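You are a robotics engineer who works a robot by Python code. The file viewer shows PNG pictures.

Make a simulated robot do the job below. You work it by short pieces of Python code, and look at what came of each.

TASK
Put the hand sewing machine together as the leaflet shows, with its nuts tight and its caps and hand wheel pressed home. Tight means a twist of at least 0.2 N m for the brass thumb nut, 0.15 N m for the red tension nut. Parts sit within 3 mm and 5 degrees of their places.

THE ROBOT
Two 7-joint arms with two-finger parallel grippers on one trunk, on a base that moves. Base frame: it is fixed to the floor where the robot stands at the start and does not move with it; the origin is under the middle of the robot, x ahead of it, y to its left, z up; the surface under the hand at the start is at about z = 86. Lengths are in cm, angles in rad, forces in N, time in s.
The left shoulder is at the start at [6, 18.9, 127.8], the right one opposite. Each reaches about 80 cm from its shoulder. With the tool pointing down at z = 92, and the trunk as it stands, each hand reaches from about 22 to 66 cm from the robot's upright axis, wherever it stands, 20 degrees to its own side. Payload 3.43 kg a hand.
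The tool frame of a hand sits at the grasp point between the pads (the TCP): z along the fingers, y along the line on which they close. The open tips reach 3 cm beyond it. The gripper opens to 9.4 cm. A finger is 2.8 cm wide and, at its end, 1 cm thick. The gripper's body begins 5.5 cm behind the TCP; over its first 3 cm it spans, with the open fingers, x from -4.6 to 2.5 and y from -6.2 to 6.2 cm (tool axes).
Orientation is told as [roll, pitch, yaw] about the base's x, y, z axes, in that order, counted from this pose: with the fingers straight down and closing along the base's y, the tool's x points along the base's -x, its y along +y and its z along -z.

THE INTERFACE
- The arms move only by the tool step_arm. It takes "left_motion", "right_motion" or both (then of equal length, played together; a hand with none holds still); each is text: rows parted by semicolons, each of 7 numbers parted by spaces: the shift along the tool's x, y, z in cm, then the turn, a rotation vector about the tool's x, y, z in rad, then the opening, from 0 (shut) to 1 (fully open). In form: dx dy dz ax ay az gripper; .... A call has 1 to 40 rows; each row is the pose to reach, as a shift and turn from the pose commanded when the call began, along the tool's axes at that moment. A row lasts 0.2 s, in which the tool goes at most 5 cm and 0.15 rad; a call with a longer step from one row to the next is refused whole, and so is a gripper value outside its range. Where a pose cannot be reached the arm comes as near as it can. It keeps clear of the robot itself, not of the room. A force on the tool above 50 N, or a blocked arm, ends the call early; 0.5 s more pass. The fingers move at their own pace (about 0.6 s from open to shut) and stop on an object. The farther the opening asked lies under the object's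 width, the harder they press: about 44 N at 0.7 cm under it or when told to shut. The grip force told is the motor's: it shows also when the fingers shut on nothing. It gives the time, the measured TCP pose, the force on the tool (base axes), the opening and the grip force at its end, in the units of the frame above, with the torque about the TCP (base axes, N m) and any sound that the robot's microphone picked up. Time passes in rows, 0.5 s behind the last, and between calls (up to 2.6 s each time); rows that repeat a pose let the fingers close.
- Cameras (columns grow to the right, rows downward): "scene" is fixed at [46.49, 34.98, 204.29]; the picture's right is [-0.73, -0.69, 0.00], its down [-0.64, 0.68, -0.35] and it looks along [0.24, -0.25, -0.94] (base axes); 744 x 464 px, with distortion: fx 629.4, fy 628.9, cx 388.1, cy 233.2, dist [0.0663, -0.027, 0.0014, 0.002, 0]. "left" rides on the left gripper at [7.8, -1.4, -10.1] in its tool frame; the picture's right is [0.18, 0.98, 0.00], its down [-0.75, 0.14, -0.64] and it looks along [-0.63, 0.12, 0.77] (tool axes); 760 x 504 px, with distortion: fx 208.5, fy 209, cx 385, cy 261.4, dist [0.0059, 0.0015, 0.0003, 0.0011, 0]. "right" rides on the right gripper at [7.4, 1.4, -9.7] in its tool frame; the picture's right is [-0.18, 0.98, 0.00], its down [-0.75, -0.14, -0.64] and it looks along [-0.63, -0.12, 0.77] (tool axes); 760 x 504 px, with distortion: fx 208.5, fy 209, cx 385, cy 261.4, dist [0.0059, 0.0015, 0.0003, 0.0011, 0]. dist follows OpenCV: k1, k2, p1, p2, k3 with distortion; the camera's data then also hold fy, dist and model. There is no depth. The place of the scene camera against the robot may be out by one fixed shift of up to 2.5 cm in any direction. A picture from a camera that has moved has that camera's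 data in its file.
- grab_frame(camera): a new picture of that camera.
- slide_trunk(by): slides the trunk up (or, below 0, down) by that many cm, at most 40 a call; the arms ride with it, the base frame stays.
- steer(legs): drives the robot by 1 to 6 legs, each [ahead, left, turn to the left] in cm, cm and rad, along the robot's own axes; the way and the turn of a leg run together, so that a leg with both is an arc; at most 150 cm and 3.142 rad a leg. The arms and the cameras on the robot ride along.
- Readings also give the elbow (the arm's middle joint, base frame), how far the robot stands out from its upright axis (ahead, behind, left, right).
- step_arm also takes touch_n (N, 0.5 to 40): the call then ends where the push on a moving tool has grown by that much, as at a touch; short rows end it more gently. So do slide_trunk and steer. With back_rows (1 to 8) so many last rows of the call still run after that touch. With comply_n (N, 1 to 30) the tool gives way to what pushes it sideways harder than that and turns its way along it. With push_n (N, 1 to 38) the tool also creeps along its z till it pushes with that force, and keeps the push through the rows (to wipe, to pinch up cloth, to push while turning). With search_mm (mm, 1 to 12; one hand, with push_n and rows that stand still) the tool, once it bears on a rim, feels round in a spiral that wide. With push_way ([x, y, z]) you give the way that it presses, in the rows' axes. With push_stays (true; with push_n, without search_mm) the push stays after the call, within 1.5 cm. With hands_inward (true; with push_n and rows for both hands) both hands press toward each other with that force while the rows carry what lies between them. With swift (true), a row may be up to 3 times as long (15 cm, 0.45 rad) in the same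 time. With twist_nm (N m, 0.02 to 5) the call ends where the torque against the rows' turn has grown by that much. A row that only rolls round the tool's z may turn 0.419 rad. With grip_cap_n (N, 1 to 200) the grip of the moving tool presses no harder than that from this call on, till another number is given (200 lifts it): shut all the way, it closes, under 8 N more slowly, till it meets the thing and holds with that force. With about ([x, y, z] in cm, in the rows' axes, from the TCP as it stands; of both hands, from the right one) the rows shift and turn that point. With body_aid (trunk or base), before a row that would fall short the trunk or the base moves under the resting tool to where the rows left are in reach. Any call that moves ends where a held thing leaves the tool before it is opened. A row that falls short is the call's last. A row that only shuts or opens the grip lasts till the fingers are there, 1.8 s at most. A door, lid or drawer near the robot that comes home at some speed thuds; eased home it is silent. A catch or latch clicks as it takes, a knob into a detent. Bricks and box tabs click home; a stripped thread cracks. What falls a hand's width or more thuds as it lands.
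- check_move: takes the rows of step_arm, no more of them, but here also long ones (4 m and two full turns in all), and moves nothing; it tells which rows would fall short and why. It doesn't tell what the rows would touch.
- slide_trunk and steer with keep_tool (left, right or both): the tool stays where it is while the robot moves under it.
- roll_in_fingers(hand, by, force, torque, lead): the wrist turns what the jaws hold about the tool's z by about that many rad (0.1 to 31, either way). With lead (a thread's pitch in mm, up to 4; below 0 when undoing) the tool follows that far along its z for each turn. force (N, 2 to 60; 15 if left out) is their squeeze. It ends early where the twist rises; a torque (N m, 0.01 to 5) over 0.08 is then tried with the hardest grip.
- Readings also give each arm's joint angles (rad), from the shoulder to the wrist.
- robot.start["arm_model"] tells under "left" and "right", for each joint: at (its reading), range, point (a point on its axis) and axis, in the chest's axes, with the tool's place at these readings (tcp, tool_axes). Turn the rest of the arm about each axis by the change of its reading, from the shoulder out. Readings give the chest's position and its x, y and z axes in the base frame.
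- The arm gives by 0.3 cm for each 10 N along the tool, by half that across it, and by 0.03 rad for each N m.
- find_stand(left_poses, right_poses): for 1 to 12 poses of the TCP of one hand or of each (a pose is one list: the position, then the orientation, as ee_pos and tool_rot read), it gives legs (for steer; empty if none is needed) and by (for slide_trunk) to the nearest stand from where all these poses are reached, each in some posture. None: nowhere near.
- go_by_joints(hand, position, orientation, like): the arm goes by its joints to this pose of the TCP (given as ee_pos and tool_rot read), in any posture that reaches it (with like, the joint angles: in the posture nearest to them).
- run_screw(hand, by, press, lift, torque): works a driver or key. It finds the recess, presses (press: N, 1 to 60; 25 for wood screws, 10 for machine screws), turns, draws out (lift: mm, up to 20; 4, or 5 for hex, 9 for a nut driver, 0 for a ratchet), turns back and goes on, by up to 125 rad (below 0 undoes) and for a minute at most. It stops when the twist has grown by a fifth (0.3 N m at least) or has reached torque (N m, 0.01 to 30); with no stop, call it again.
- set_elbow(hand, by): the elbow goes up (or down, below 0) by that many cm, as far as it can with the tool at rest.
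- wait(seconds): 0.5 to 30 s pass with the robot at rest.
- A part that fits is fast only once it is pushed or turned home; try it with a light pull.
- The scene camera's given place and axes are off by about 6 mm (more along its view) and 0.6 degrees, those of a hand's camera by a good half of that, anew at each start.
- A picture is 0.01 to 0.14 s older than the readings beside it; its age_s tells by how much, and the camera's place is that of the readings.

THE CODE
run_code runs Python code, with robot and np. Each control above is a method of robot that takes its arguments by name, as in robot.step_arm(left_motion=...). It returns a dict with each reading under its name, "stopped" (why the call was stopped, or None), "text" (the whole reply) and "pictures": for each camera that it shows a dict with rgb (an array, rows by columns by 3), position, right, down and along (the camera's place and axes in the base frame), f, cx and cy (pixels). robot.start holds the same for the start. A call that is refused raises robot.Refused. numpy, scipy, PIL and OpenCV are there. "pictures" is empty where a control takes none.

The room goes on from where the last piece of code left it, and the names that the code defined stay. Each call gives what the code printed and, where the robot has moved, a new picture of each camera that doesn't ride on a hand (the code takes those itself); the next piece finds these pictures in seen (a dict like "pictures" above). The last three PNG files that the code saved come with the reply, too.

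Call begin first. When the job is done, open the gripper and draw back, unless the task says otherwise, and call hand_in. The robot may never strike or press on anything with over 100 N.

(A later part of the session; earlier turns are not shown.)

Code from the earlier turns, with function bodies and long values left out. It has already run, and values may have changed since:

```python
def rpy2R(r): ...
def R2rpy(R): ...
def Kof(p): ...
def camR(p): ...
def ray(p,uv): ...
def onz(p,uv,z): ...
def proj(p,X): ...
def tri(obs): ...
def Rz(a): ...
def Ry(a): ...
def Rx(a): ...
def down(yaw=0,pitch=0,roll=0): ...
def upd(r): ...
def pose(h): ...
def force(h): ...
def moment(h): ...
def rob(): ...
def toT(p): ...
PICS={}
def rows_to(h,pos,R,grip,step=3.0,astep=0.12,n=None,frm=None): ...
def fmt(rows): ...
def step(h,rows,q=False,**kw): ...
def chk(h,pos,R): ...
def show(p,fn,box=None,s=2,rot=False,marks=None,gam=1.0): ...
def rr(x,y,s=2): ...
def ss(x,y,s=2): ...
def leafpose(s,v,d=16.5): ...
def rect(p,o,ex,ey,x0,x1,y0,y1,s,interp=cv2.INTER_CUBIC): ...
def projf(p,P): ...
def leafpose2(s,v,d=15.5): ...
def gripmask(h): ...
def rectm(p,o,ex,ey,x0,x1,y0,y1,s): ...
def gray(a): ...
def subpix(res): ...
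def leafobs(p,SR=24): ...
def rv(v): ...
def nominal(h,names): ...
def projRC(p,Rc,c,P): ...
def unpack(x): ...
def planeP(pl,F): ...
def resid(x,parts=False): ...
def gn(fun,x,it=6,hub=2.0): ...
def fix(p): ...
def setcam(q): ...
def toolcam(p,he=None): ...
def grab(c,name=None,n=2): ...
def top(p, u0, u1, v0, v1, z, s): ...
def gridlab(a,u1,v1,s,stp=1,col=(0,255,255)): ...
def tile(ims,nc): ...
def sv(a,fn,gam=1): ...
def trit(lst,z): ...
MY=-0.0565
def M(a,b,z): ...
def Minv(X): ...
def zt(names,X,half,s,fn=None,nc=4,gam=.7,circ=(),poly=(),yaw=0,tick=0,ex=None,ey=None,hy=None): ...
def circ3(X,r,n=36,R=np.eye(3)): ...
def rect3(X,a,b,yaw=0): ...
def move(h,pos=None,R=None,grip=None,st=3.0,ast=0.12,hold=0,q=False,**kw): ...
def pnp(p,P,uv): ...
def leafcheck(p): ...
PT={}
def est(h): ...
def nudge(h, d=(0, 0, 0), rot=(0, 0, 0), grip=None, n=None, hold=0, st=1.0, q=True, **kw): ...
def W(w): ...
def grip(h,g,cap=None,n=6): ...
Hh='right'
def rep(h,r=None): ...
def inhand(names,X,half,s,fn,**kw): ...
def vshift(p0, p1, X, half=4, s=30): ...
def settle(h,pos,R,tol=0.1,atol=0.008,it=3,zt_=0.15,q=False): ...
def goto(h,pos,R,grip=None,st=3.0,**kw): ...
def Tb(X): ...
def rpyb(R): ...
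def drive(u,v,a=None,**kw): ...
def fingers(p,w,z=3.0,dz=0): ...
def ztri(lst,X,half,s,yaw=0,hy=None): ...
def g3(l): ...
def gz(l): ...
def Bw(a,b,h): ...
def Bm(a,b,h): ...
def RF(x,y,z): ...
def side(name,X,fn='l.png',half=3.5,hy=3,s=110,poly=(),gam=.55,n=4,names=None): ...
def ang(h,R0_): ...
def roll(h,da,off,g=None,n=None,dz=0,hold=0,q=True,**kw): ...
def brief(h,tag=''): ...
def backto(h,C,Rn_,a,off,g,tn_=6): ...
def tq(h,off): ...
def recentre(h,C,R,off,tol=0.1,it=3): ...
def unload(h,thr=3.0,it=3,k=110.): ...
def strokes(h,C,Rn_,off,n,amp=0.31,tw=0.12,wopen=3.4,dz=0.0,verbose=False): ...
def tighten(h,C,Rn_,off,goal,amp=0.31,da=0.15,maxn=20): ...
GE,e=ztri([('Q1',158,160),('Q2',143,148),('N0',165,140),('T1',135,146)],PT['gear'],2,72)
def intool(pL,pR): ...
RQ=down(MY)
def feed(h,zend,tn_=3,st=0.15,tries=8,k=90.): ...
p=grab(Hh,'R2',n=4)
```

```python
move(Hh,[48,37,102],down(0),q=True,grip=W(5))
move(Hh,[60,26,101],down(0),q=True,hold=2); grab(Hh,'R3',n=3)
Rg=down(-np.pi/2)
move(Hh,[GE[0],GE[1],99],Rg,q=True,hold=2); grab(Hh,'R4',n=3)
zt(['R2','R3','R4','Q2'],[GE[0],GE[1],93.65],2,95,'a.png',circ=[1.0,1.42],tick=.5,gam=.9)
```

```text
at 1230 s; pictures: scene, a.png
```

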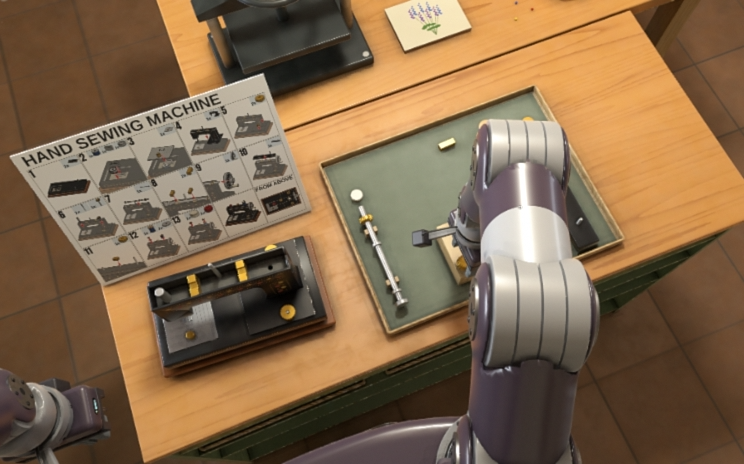

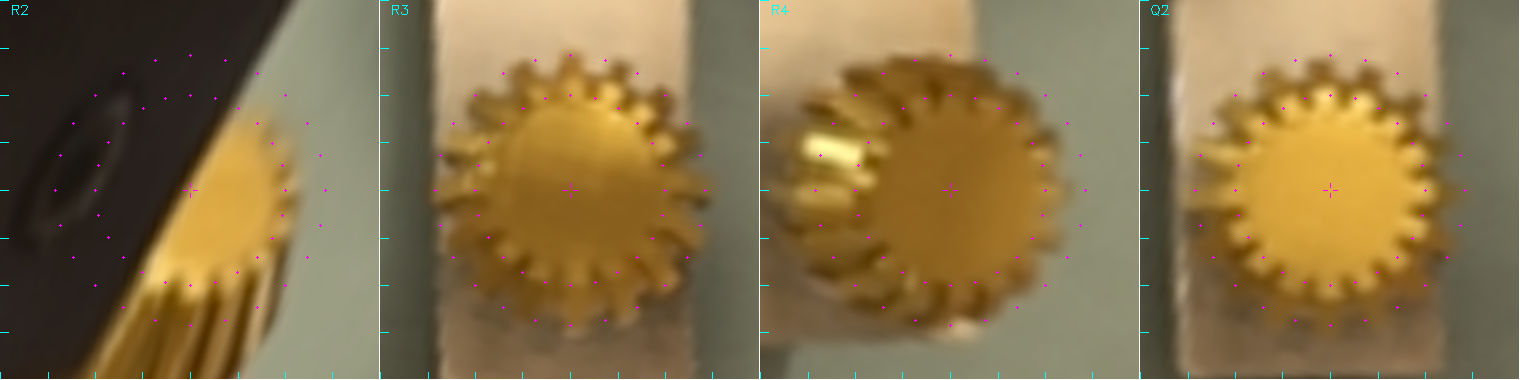

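```python
tg=np.array([54.96,26.65,95.25])
goto(Hh,[tg[0],tg[1],97.2],Rg,grip=W(4.2),st=1,tol=0.08)
move(Hh,tg,Rg,st=0.4,touch_n=3,q=True); settle(Hh,tg,Rg,tol=0.08)
grip(Hh,0,cap=200,n=6)
pg=grab(Hh,'R5',n=3); print(pg['tcp'])
for i in range(4): nudge(Hh,[0,0,1.6],st=0.3,touch_n=4,q=False)
move(Hh,[56,32,114],Rg,q=True)
move(Hh,[50,54,112],down(MY),q=True,hold=2)
move('left',[50,72,108],down(-0.6),q=True,hold=2)
pR=grab(Hh,'R6',n=3); pL=grab('left','R7',n=4)
PICS['R7t']=intool(pL,pR); PICS['R6t']=toolcam(pR)
a=zt(['R7t'],[0,0,5],2.5,90,None,ex=[1,0,0],ey=[0,0,1],hy=5,tick=1,poly=[[[0,0,-1],[0,0,15]]],gam=.7)
b=zt(['R6t'],[0,0,5],2.5,90,None,ex=[0,-1,0],ey=[0,0,1],hy=5,tick=1,poly=[[[0,0,-1],[0,0,15]]],gam=.7)
sv(np.hstack([a,b]),'a.png'); print(PICS['R7t']['position'])
```

```text
settled(0) err [ 0.056  0.031 -0.02 ] [-0.002  0.003  0.   ]
settled(1) err [-0.041 -0.027 -0.051] [-0.001  0.004  0.   ]
right t=1234.6 p=[54.93 26.67 95.3 ] rpy=[ 0.004 -0.002 -1.571] F=[0.4 0.8 1. ] M=[-0.   -0.02  0.02] w=2.85 g=44.3
[54.876 26.574 95.241]
right t=1236.4 p=[54.89 26.61 96.46] rpy=[-0.001 -0.002 -1.568] F=[-0.7 -0.2 -1.5] M=[ 0.03  0.08 -0.03] w=2.85 g=44.5 | stopped in row 6 (right hand): the force on the tool changed by as much as was asked; the commanded pose now lies on the row's line, as far along as the tool got
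right t=1237.9 p=[54.98 26.59 98.03] rpy=[-0.001 -0.001 -1.568] F=[-0.5  1.7 -1.7] M=[ 0.07  0.03 -0.02] w=2.85 g=44.0
right t=1239.4 p=[54.91 26.61 99.68] rpy=[ 0.003 -0.003 -1.569] F=[ 0.5 -0.4 -1.1] M=[ 0.01  0.   -0.01] w=2.85 g=44.1
right t=1241.0 p=[ 54.92  26.7  101.3 ] rpy=[ 0.001 -0.003 -1.569] F=[ 0.   0.2 -0.8] M=[ 0.03  0.   -0.01] w=2.85 g=44.4
[ 8.696 20.615 -6.225]
at 1248 s; pictures: scene, a.png
```

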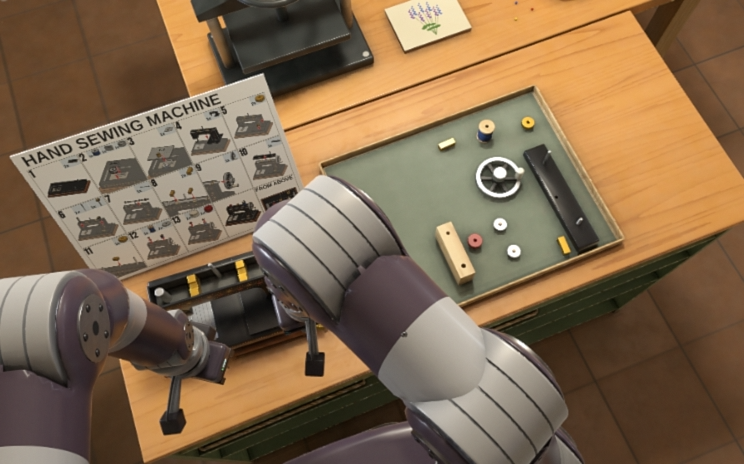

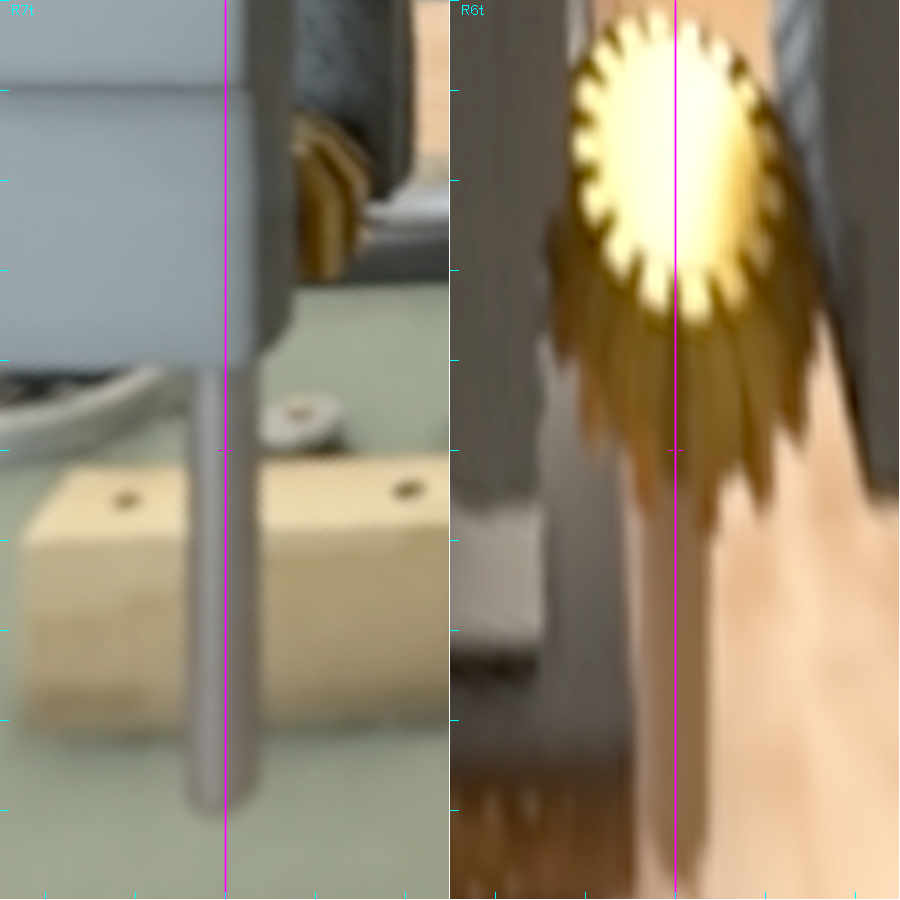

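```python
move('left',[44,90,122],down(0),q=True)
GH=M(0.06,0.13,101.0); tg=GH-RQ@np.array([-0.03,0.02,0])
move(Hh,[54,56,118],RQ,q=True)
move(Hh,[tg[0],tg[1],117],RQ,q=True)
goto(Hh,[tg[0],tg[1],111.2],RQ,st=1.5,tol=0.06,atol=0.004)
p=grab(Hh,'R8',n=3)
tip=p['tcp']+p['R']@np.array([-0.03,0.02,8.9]); print(tip-GH)
zt(['R8'],GH,1.5,200,'a.png',yaw=MY,circ=[.39],tick=.5,gam=.6,poly=[circ3(tip,.35)])
```

```text
settled(3) err [0.024 0.001 0.02 ] [ 0.005 -0.002  0.003]
[0.041 0.047 1.32 ]
at 1255 s; pictures: scene, a.png
```

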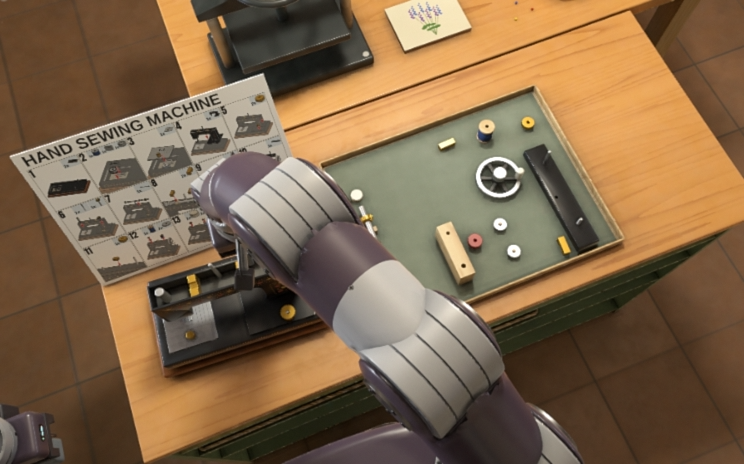

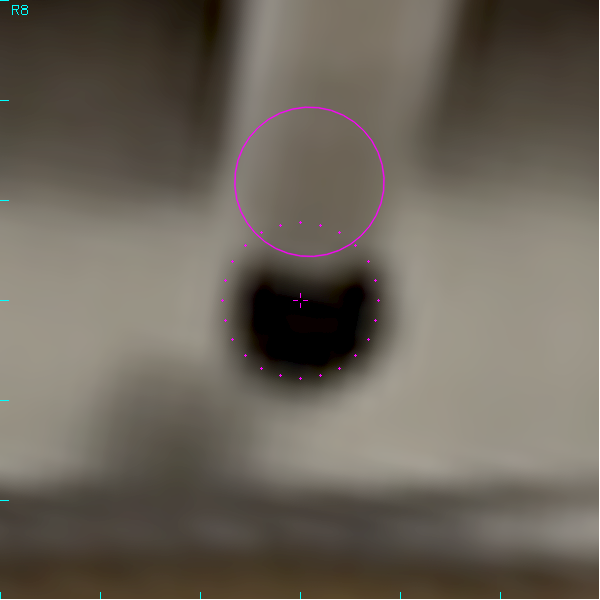

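```python
nudge(Hh,[-0.07,-0.08,-0.7],hold=2); p,R=est(Hh); print(p+R@np.array([-0.03,0.02,8.9])-GH)
feed(Hh,104.1,tn_=3,st=0.12); p,R=est(Hh); print(p+R@np.array([-0.03,0.02,8.9])-GH)
```

```text
[ 0.17  -0.114  0.632]
z [ 63.98  59.4  106.05] F [ 0.6  0.1 -0.7] M [ 0.   -0.01 -0.01] 
z [ 63.89  59.33 104.03] F [ 1.1  0.2 -0.4] M [ 0.01 -0.06  0.02] 
[-0.033  0.046 -5.873]
at 1268 s; pictures: scene
```

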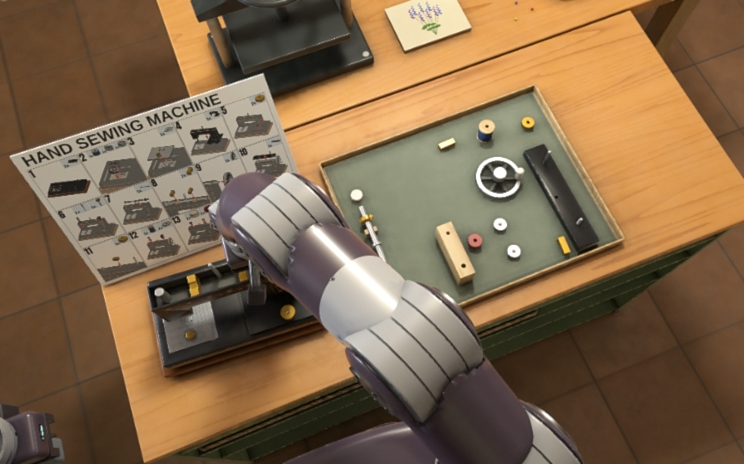

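```python
r=nudge(Hh,[0,0,-0.5],st=0.06,touch_n=3,q=False); print(est(Hh)[0])
nudge(Hh,[0,0,0.1],hold=1)
grip(Hh,W(3.35),n=4)
nudge(Hh,[0,0,3.5],st=0.3,touch_n=4,q=False)
nudge(Hh,[0,0,3],q=False); grab(Hh,'R9',n=3)
move(Hh,M(0,5,112),down(MY+np.pi/2),q=True,hold=2,grip=1.0); p=grab(Hh,'R10',n=3)
zt(['R9','R10'],[GH[0],GH[1],102.55],3.5,90,'a.png',yaw=MY,circ=[1.1],tick=.5,gam=.6)
move(Hh,[60,48,114],down(0),q=True)
move(Hh,[62,41,100],down(0),q=True,hold=2); grab(Hh,'U0',n=3)
move(Hh,[71,41,100],down(0),q=True,hold=2); grab(Hh,'U1',n=3)
move(Hh,[64,38,99],down(-np.pi/2),q=True,hold=2); grab(Hh,'U2',n=3)
move(Hh,[64,38,99],down(0),q=True)
move(Hh,[64,41,99],down(np.pi/2),q=True,hold=2); grab(Hh,'U3',n=3)
zt(['U0','U1','U2','U3'],[63.5,39.8,88.8],3.5,42,'b.png',hy=12.5,tick=1,gam=.9)
```

```text
right t=1269.5 p=[ 63.94  59.29 104.07] rpy=[ 0.005 -0.005 -0.054] F=[ 1.1  1.2 -0.8] M=[ 0.   -0.03  0.  ] w=2.85 g=44.1 | stopped in row 5 (right hand): the force on the tool changed by as much as was asked; the commanded pose now lies on the row's line, as far along as the tool got
[ 63.913  59.324 103.997]
right t=1271.4 p=[ 63.96  59.22 104.15] rpy=[ 0.005 -0.001 -0.054] F=[-0.3 -0.  -0.3] M=[-0.01 -0.02 -0.01] w=3.36 g=0.1
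right t=1274.1 p=[ 64.02  59.3  107.55] rpy=[ 0.005 -0.003 -0.054] F=[-0.6  0.5  0.1] M=[ 0.01  0.02 -0.01] w=3.36 g=0.0
right t=1275.1 p=[ 63.96  59.22 110.47] rpy=[ 0.005 -0.003 -0.054] F=[0.1 0.4 0.4] M=[ 0.   -0.03 -0.02] w=3.36 g=0.0
at 1294 s; pictures: scene, a.png, b.png
```

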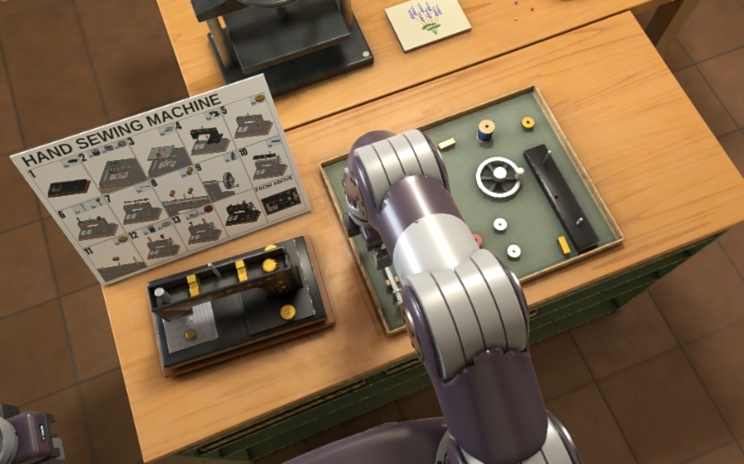

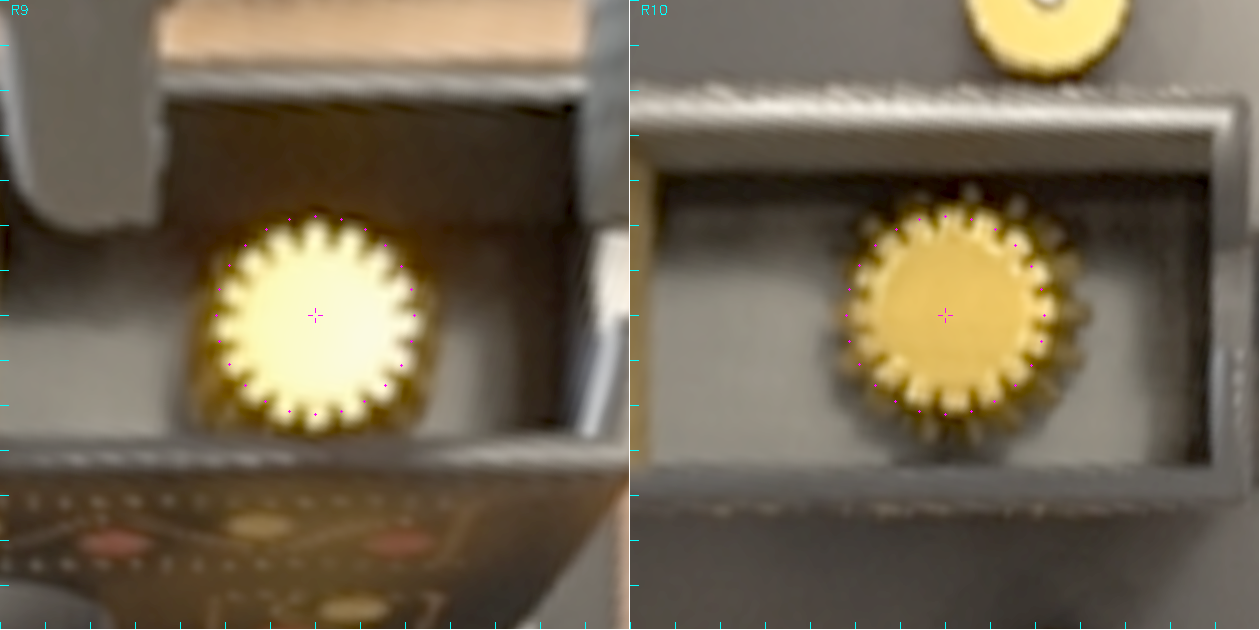

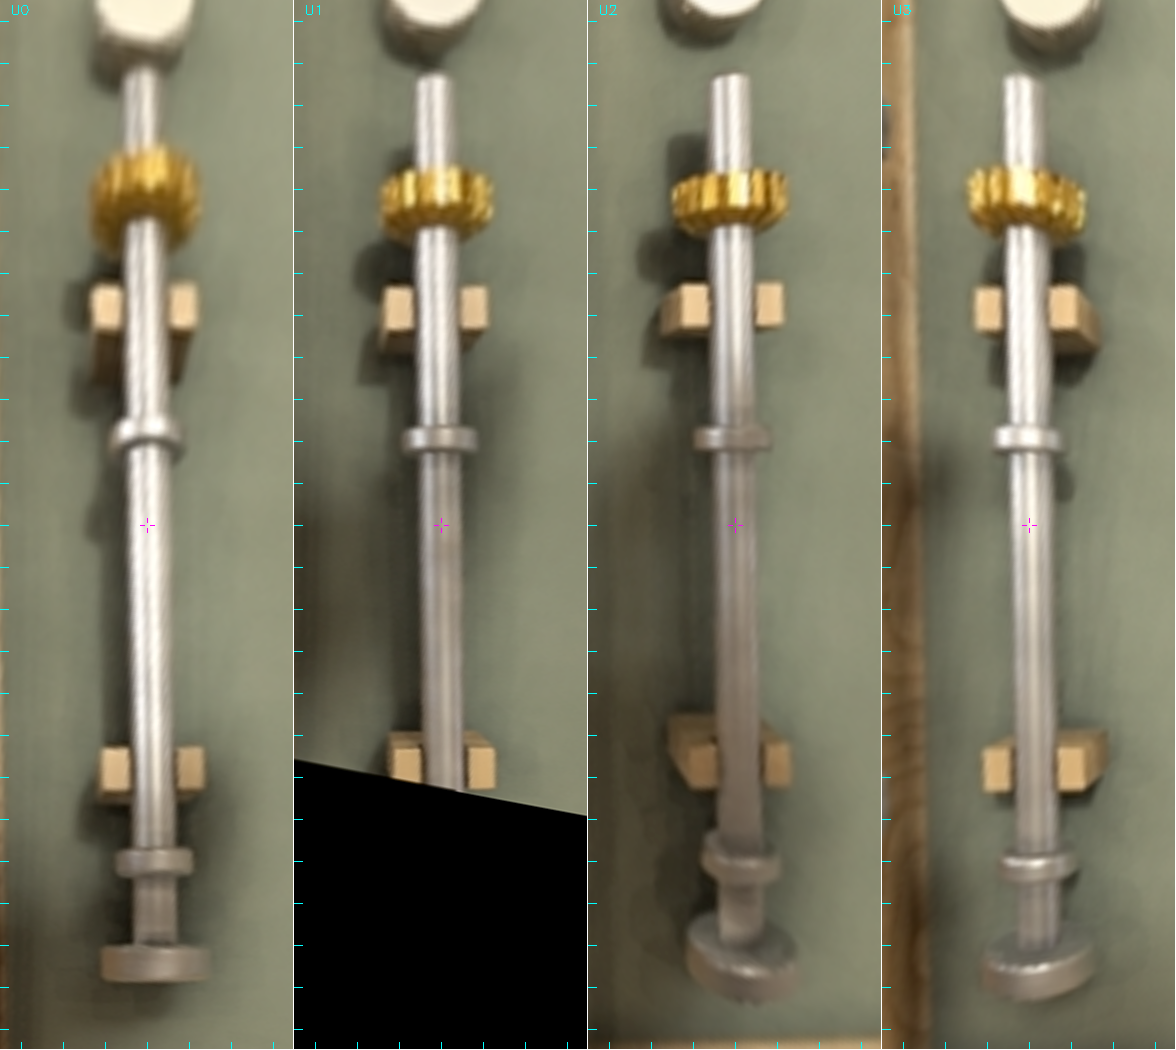

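```python
YS=0.016; Rg=down(YS)
tg=np.array([62.7,39.8-0.013,91.43])
move(Hh,[tg[0],tg[1],99],Rg,grip=W(2.6),q=True)
goto(Hh,[tg[0],tg[1],93.2],Rg,st=1.5,tol=0.08,atol=0.005)
move(Hh,tg,Rg,st=0.3,touch_n=3,q=True); settle(Hh,tg,Rg,tol=0.08,atol=0.005,zt_=0.08)
grip(Hh,0,cap=200,n=6)
pg=grab(Hh,'U4',n=3); print(pg['tcp'],R2rpy(pg['R']))
nudge(Hh,[0,0,1.2],st=0.2,touch_n=7,q=False); nudge(Hh,[0,0,4],q=False)
p=grab(Hh,'U5',n=3)
zs=pg['tcp'][2]-88.83
inhand(['U4','U5'],[2,0,zs],2.5,55,'a.png',hy=9.5,tick=1,gam=.8,poly=[[[-8,0,zs],[12,0,zs]]])
```

```text
settled(3) err [ 0.026  0.025 -0.053] [-0.004  0.001 -0.002]
settled(3) err [ 0.091 -0.074  0.072] [-0.004  0.003 -0.002]
right t=1305.2 p=[62.71 39.79 91.49] rpy=[-0.005  0.004  0.016] F=[-0.9  0.7 -0.8] M=[ 0.02 -0.09  0.05] w=0.89 g=43.9
[62.714 39.777 91.455] [-0.004  0.004  0.014]
right t=1306.8 p=[62.77 39.9  92.65] rpy=[-0.005  0.006  0.016] F=[-1.   0.4 -3.1] M=[-0.    0.01 -0.02] w=0.89 g=44.0
right t=1307.9 p=[62.69 39.68 96.68] rpy=[-0.005  0.006  0.016] F=[ 0.7 -0.5 -1.8] M=[-0.04  0.   -0.02] w=0.89 g=43.8
at 1308 s; pictures: scene, a.png
```

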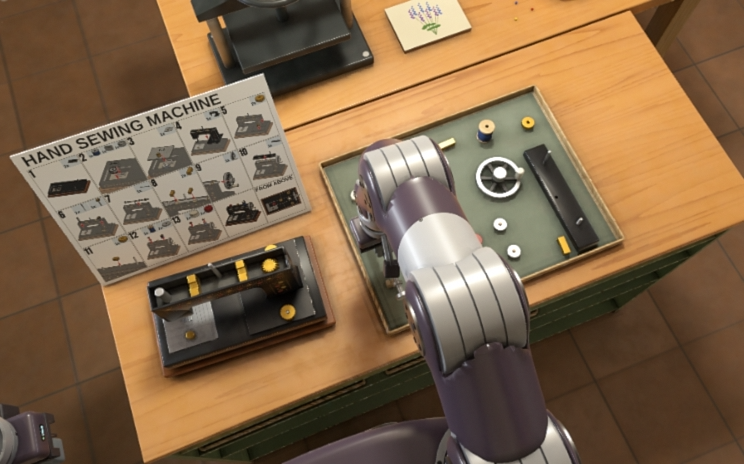

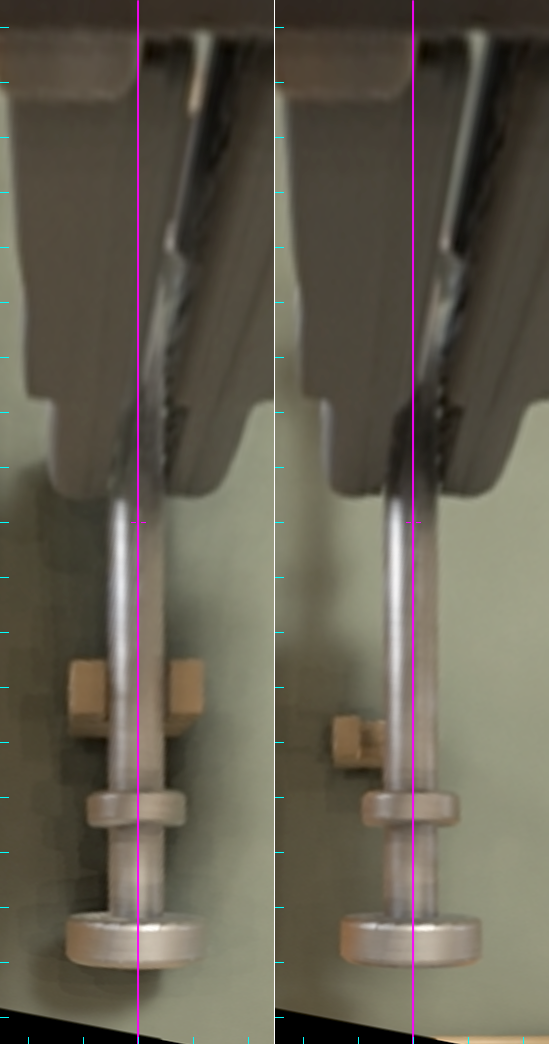

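```python
move(Hh,[61,40,116],Rg,q=True)
RS=down(MY-np.pi/2+0.002)
move(Hh,[58,54,117],RS,q=True,ast=0.1)
drive(16.5,70)
tg=M(0.08,8.55,0)-RS@np.array([2.18,0,0])
move(Hh,[tg[0],tg[1],116],RS,q=True)
goto(Hh,[tg[0],tg[1],111.5],RS,st=1,tol=0.08,atol=0.004)
p=grab(Hh,'U6',n=3)
pl=[rect3(M(0.08+s*1.18,b,103.85),1.25,1.2,MY) for s in(1,-1) for b in(4.55,12.55)]
zt(['J3','J4','J6','J5','U6'],M(0.08,8.55,103.85),7,105,'a.png',yaw=MY,hy=2.4,nc=1,poly=pl,tick=.5,gam=.6)
```

```text
robot [16.657 70.241  0.006] None [46.4, 25.6, 34.8, 27.0]
settled(1) err [ 0.008 -0.043 -0.02 ] [ 0.001 -0.001 -0.002]
at 1319 s; pictures: scene
```

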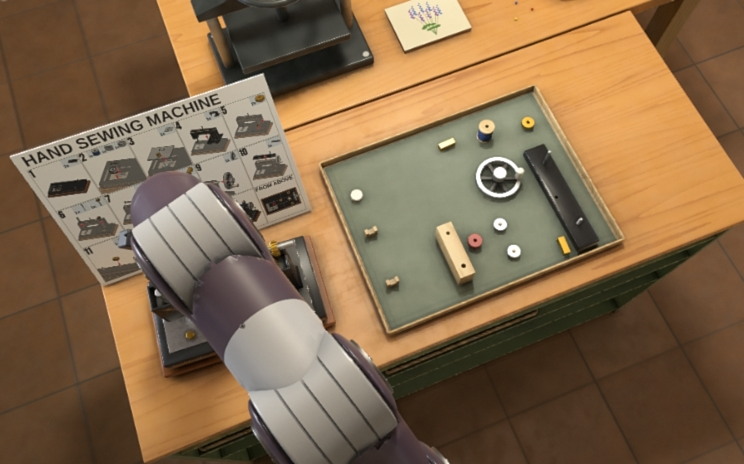

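```python
zt(['J3','J4','J6','U6'],M(0.08,8.55,103.85),7,80,'a.png',yaw=MY,hy=2.2,nc=1,poly=pl,tick=.5,gam=.6)
```

```text
at 1319 s; pictures: a.png
```

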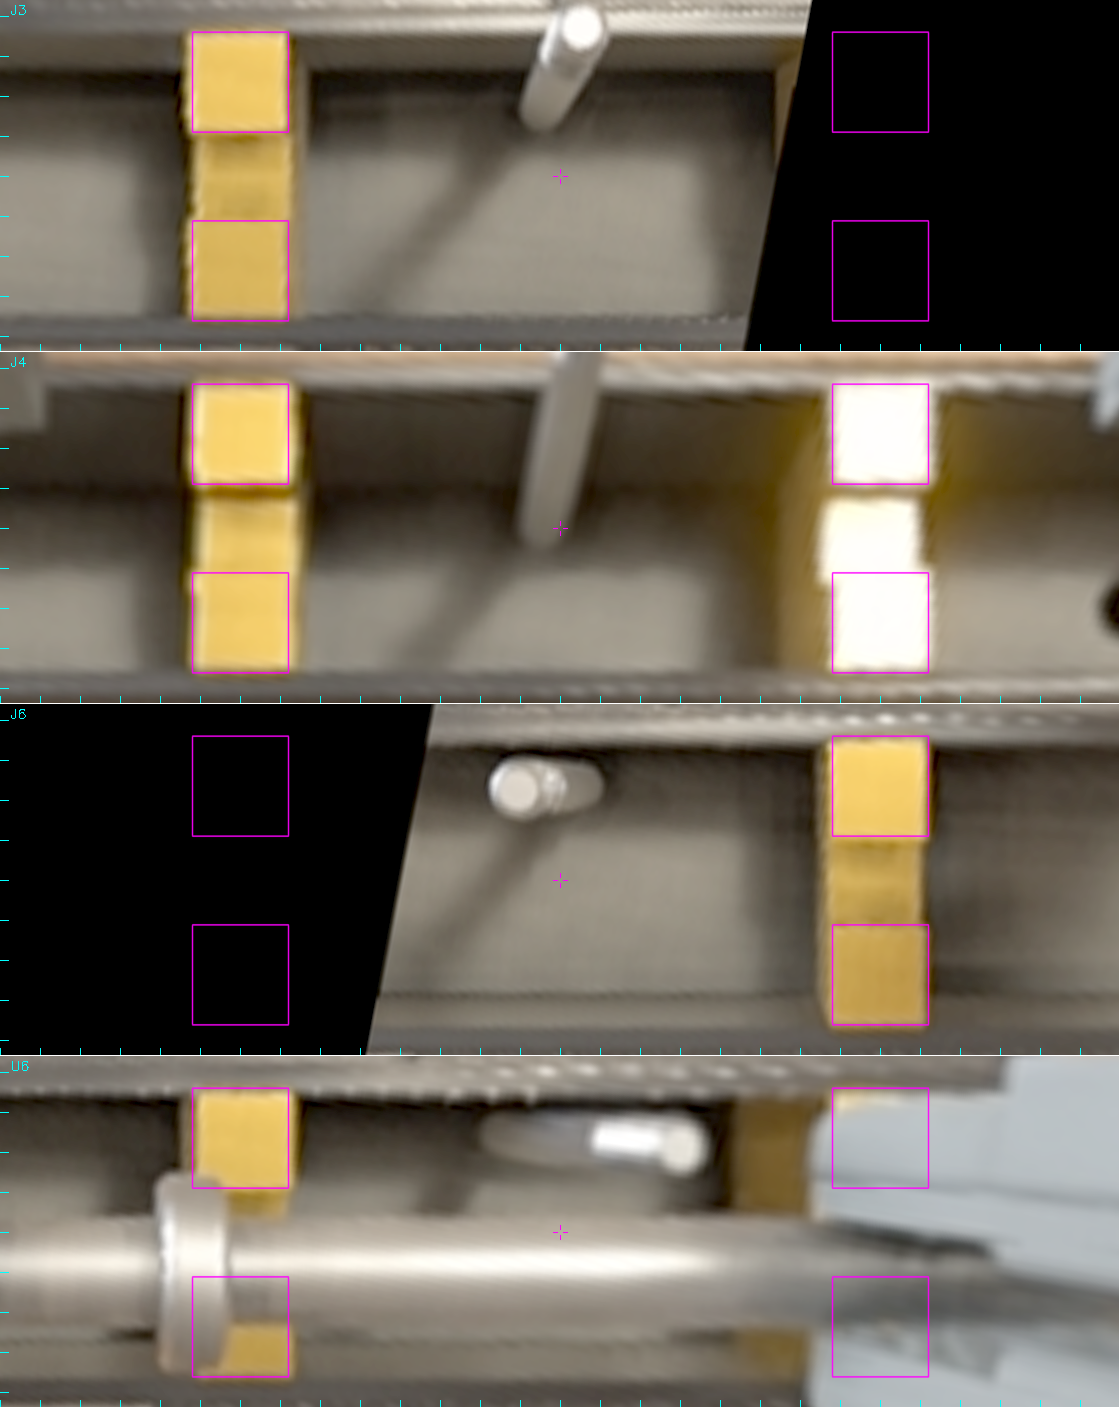

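```python
tg=M(0.07,8.53,0)-RS@np.array([2.18,0,0])
move(Hh,[tg[0],tg[1],107.8],RS,st=0.3,touch_n=3,q=True); settle(Hh,[tg[0],tg[1],107.8],RS,tol=0.07,atol=0.004)
p=grab(Hh,'U7',n=3)
r=nudge(Hh,[0,0,-1.3],st=0.08,touch_n=3,q=False)
p=grab(Hh,'U8',n=3); print(Minv(p['tcp']),Minv(tg),R2rpy(p['R']))
zt(['U7','U8'],M(0.08,13,103.85),5.5,120,'a.png',yaw=MY,hy=2.4,nc=1,poly=pl,tick=.5,gam=.6)
```

```text
settled(2) err [ 0.01  -0.046  0.084] [ 0.     0.002 -0.002]
right t=1326.7 p=[ 64.4   65.66 106.78] rpy=[-0.001  0.    -1.627] F=[ 0.2  0.4 -1.8] M=[ 0.04 -0.05 -0.01] w=0.89 g=44.1 | stopped in row 17 (right hand): the force on the tool changed by as much as was asked; the commanded pose now lies on the row's line, as far along as the tool got
[  0.128   6.405 106.771] [0.074 6.35  0.   ] [-0.001 -0.001 -1.627]
at 1327 s; pictures: scene, a.png
```

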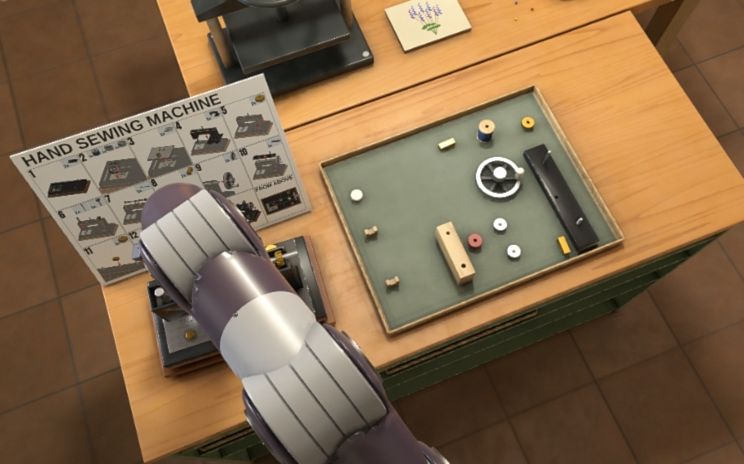

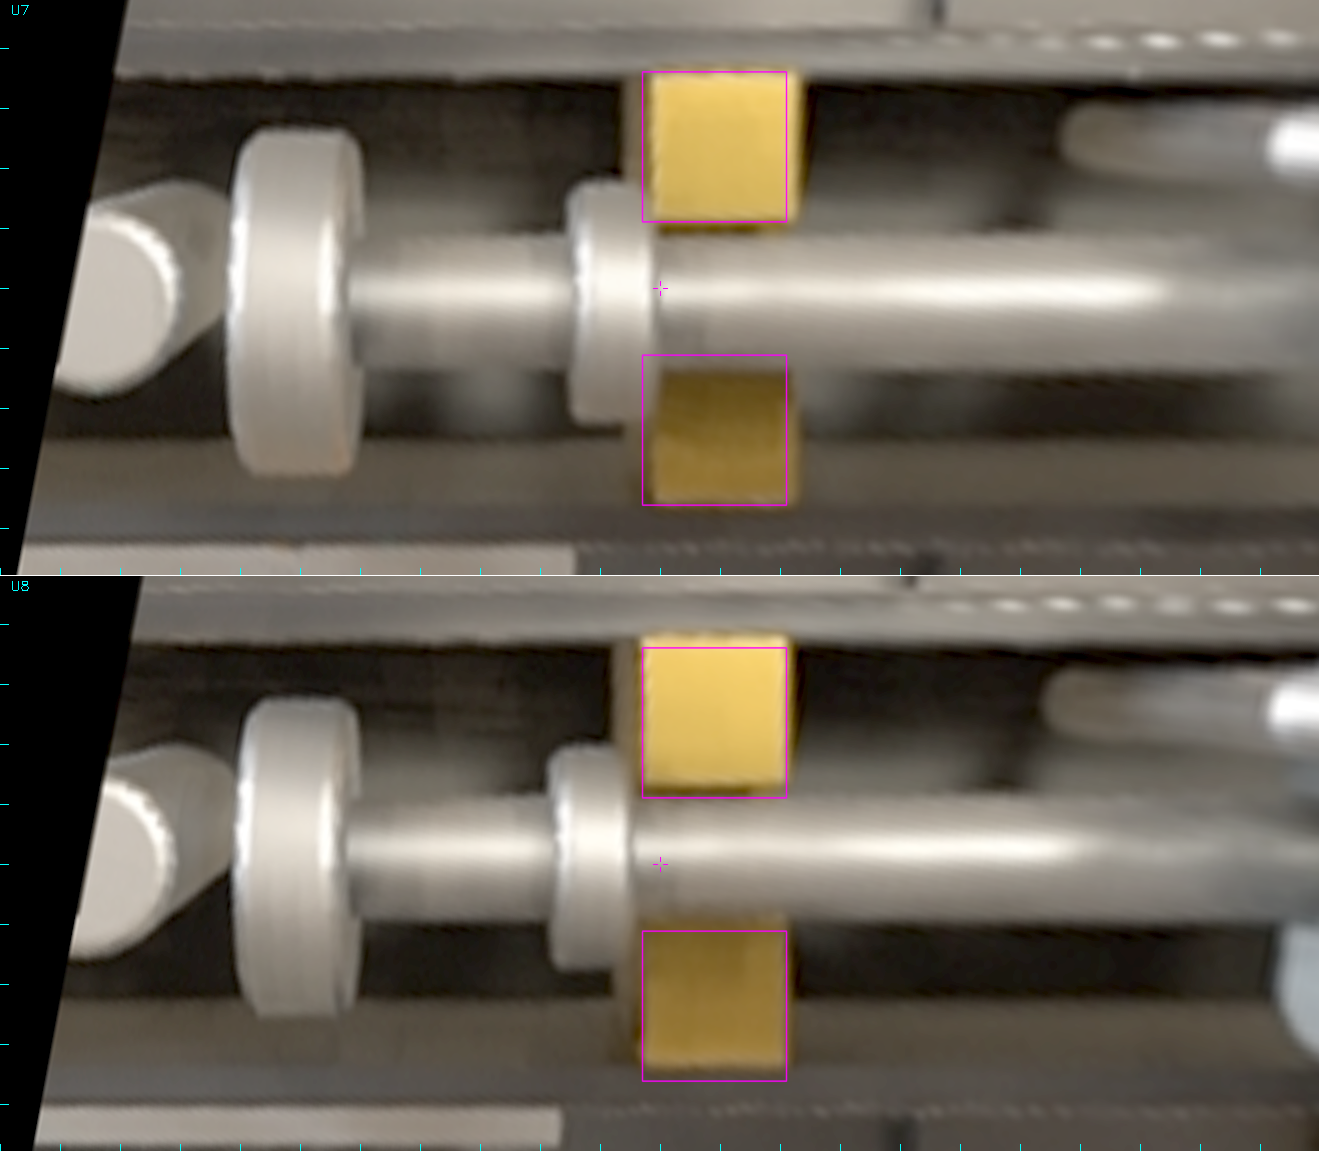

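```python
nudge(Hh,[0,0,0.06],hold=1)
grip(Hh,W(1.6),n=4)
nudge(Hh,[0,0,5],st=0.4,touch_n=4,q=False)
move(Hh,M(0,8,113),down(MY),q=True,hold=2,grip=1.0); grab(Hh,'U9',n=3)
move(Hh,M(0,12,113),down(MY+np.pi/2),q=True,hold=2); grab(Hh,'U10',n=3)
move(Hh,M(-4,0,112),down(MY),q=True,hold=2); grab(Hh,'U11',n=3)
ax=[[M(0.07,-5.2,103.75),M(0.07,16.3,103.75)]]
zt(['U9','U10','U11'],M(0.08,6.5,103.75),13.5,56,'a.png',yaw=MY,hy=3,nc=1,poly=pl+ax,tick=1,gam=.6)
```

```text
right t=1328.4 p=[ 64.21  65.65 106.82] rpy=[-0.001  0.    -1.629] F=[0.2 0.5 0.4] M=[ 0.02 -0.01 -0.01] w=1.63 g=0.0
right t=1331.4 p=[ 64.26  65.63 112.02] rpy=[-0.001  0.    -1.629] F=[-0.  -0.1 -0.3] M=[ 0.03 -0.01 -0.03] w=1.63 g=0.1
at 1341 s; pictures: scene, a.png
```

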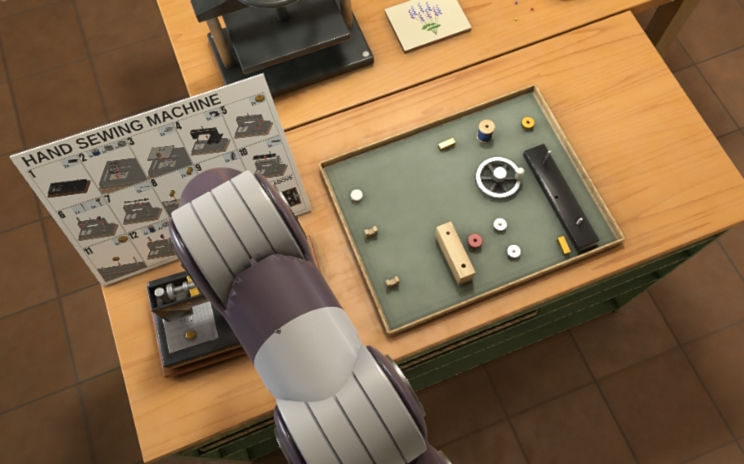

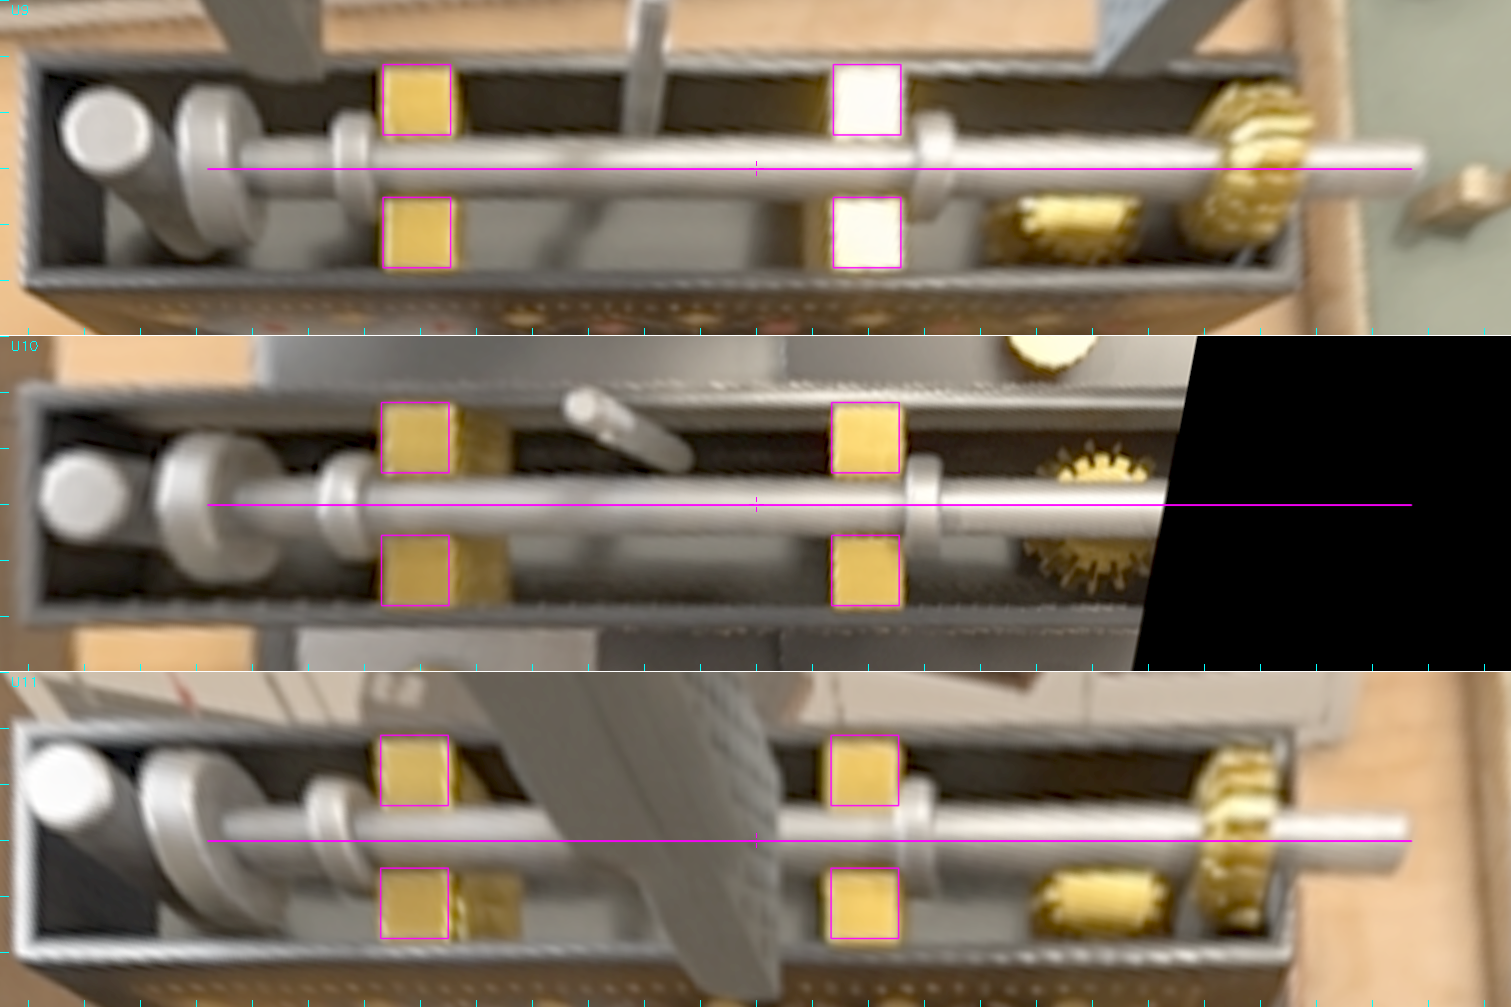

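```python
move(Hh,[56,48,116],down(0),q=True)
drive(16.0,28)
rep(Hh)
move(Hh,[60,8,104],down(0),q=True)
move(Hh,[60,5,98],down(0),q=True,hold=2); grab(Hh,'V0',n=3)
move(Hh,[53,4,98],down(-np.pi/2),q=True,hold=2); grab(Hh,'V1',n=3)
move(Hh,[53,7,98],down(0),q=True)
move(Hh,[53,10,98],down(np.pi/2),q=True,hold=2); grab(Hh,'V2',n=3)
zt(['V0','V1','V2'],PT['bc1'],4,65,'a.png',tick=1,gam=.8,poly=[rect3(PT['bc1'],3.5,1.2)])
zt(['V1','R2'],[52.78,6.72,87],2.5,120,'b.png',ex=[-1,0,0],ey=[0,0,-1],hy=1.5,tick=.5,gam=.8)
```

```text
robot [15.232 27.672  0.009] None [44.1, 24.5, 34.5, 28.8]
right t=1346.8 p=[ 55.31   5.54 115.91] rpy=[0.    0.002 0.009] F=[ 0.4  0.5 -0.2] M=[-0.    0.08 -0.03] w=9.4 g=0.2
at 1359 s; pictures: scene, a.png, b.png
```

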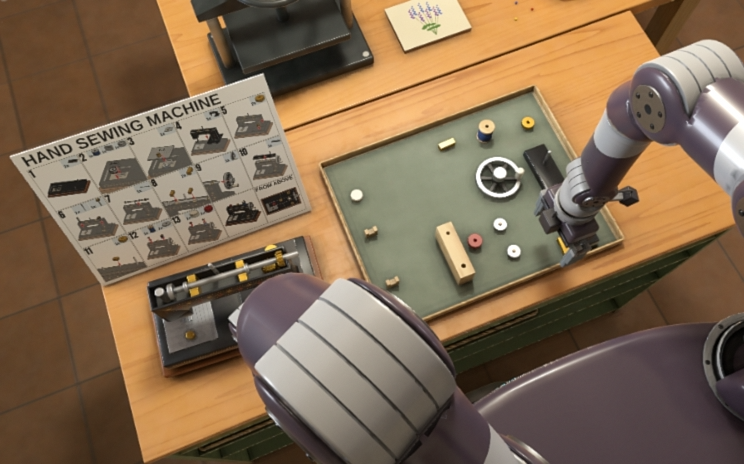

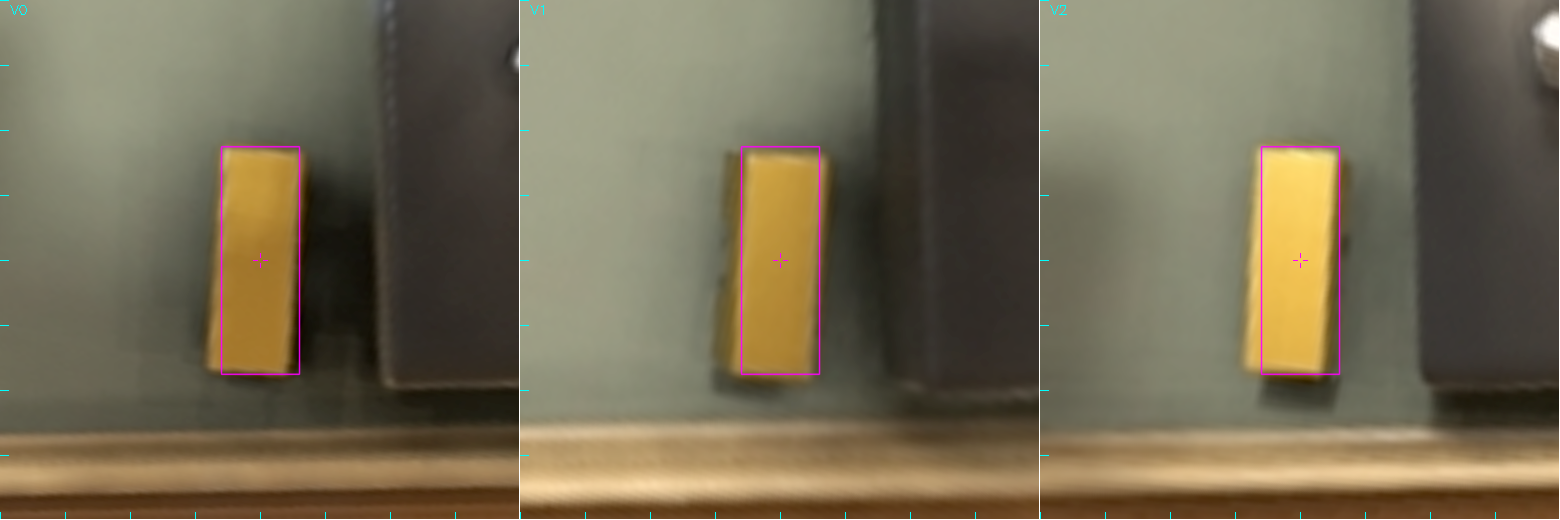

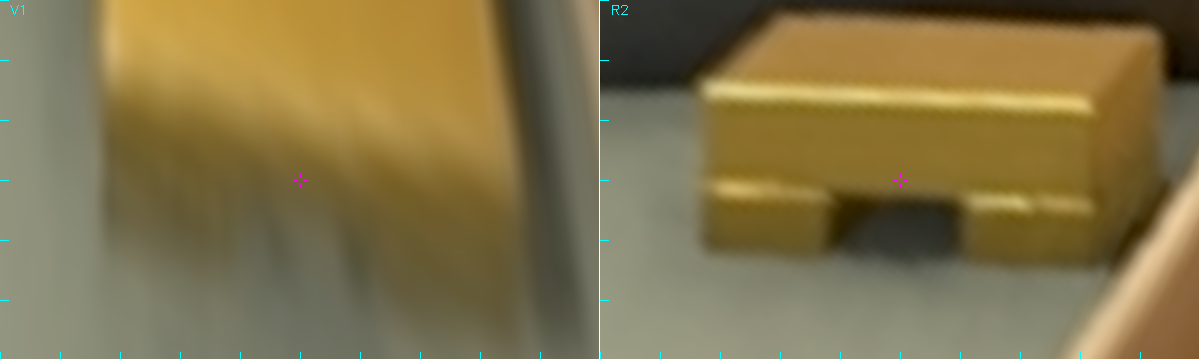

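```python
YC=-0.065; Rg=down(YC-np.pi/2)
X=np.array([52.75,6.2,87.7]); tg=X+Rz(YC)@np.array([0.08,0.1,0])
move(Hh,[53,8,98],down(0),q=True); move(Hh,[tg[0],tg[1],96],Rg,grip=W(3.85),q=True)
goto(Hh,[tg[0],tg[1],91.5],Rg,st=1,tol=0.06)
r=nudge(Hh,[0,0,-1.8],st=0.12,touch_n=2.5,hold=1,q=False)
p=grab(Hh,'V3',n=3); print(p['tcp']-tg)
zt(['V3'],X,3.5,100,'a.png',tick=1,poly=fingers(p,3.85)+[rect3(X,3.4,1.2,YC)])
```

```text
settled(3) err [-0.029 -0.022  0.132] [0.003 0.    0.001]
right t=1371.2 p=[52.7   6.33 91.19] rpy=[-0.002  0.001 -1.636] F=[0.1 0.2 1.2] M=[-0.02  0.    0.05] w=3.91 g=0.1 | stopped in row 7 (right hand): the force on the tool changed by as much as was asked; the commanded pose now lies on the row's line, as far along as the tool got
[-0.209  0.039  3.447]
at 1371 s; pictures: scene, a.png
```

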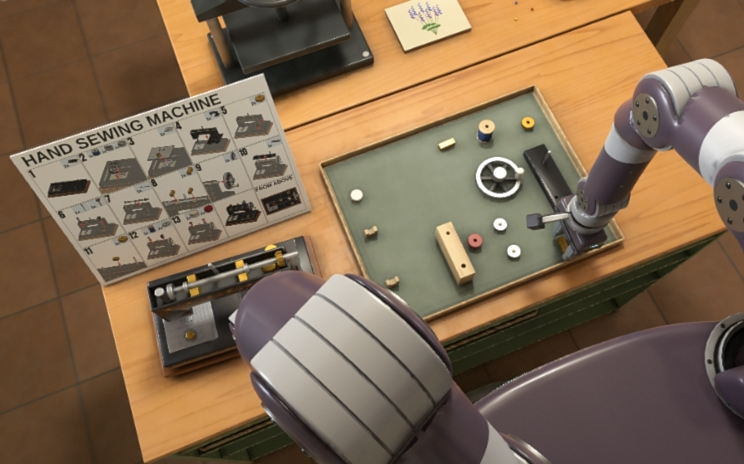

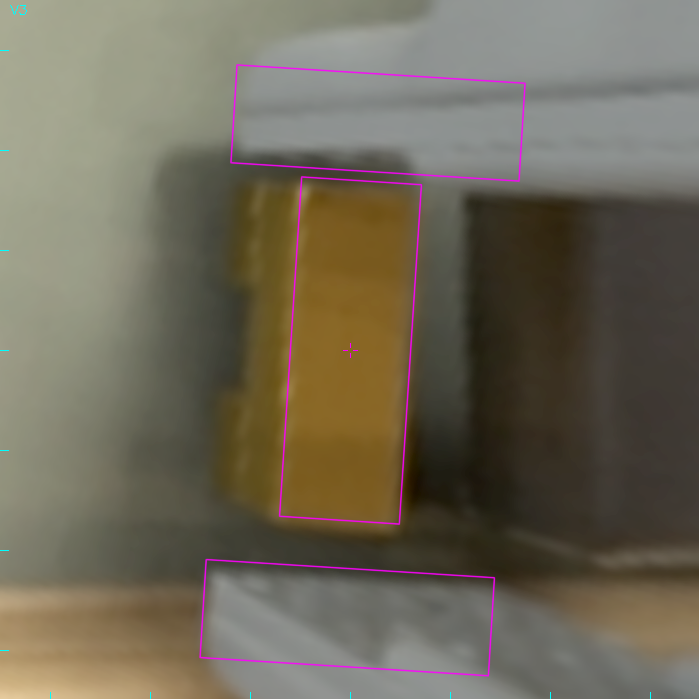

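```python
nudge(Hh,[0.2,-0.02,0.15],hold=2); print(est(Hh)[0]-tg)
r=nudge(Hh,[0,0,-1.55],st=0.12,touch_n=2.5,hold=1,q=False)
p=grab(Hh,'V3',n=3); print(p['tcp']-tg)
zt(['V3'],X,3.5,100,'a.png',tick=1,poly=fingers(p,3.85)+[rect3(X,3.4,1.2,YC)])
```

```text
[-0.003  0.019  3.501]
right t=1374.9 p=[52.98  6.4  89.87] rpy=[ 0.     0.004 -1.635] F=[-0.1 -0.2 -0.9] M=[ 0.    0.   -0.01] w=3.91 g=0.1
[0.1   0.083 2.027]
at 1375 s; pictures: scene, a.png
```

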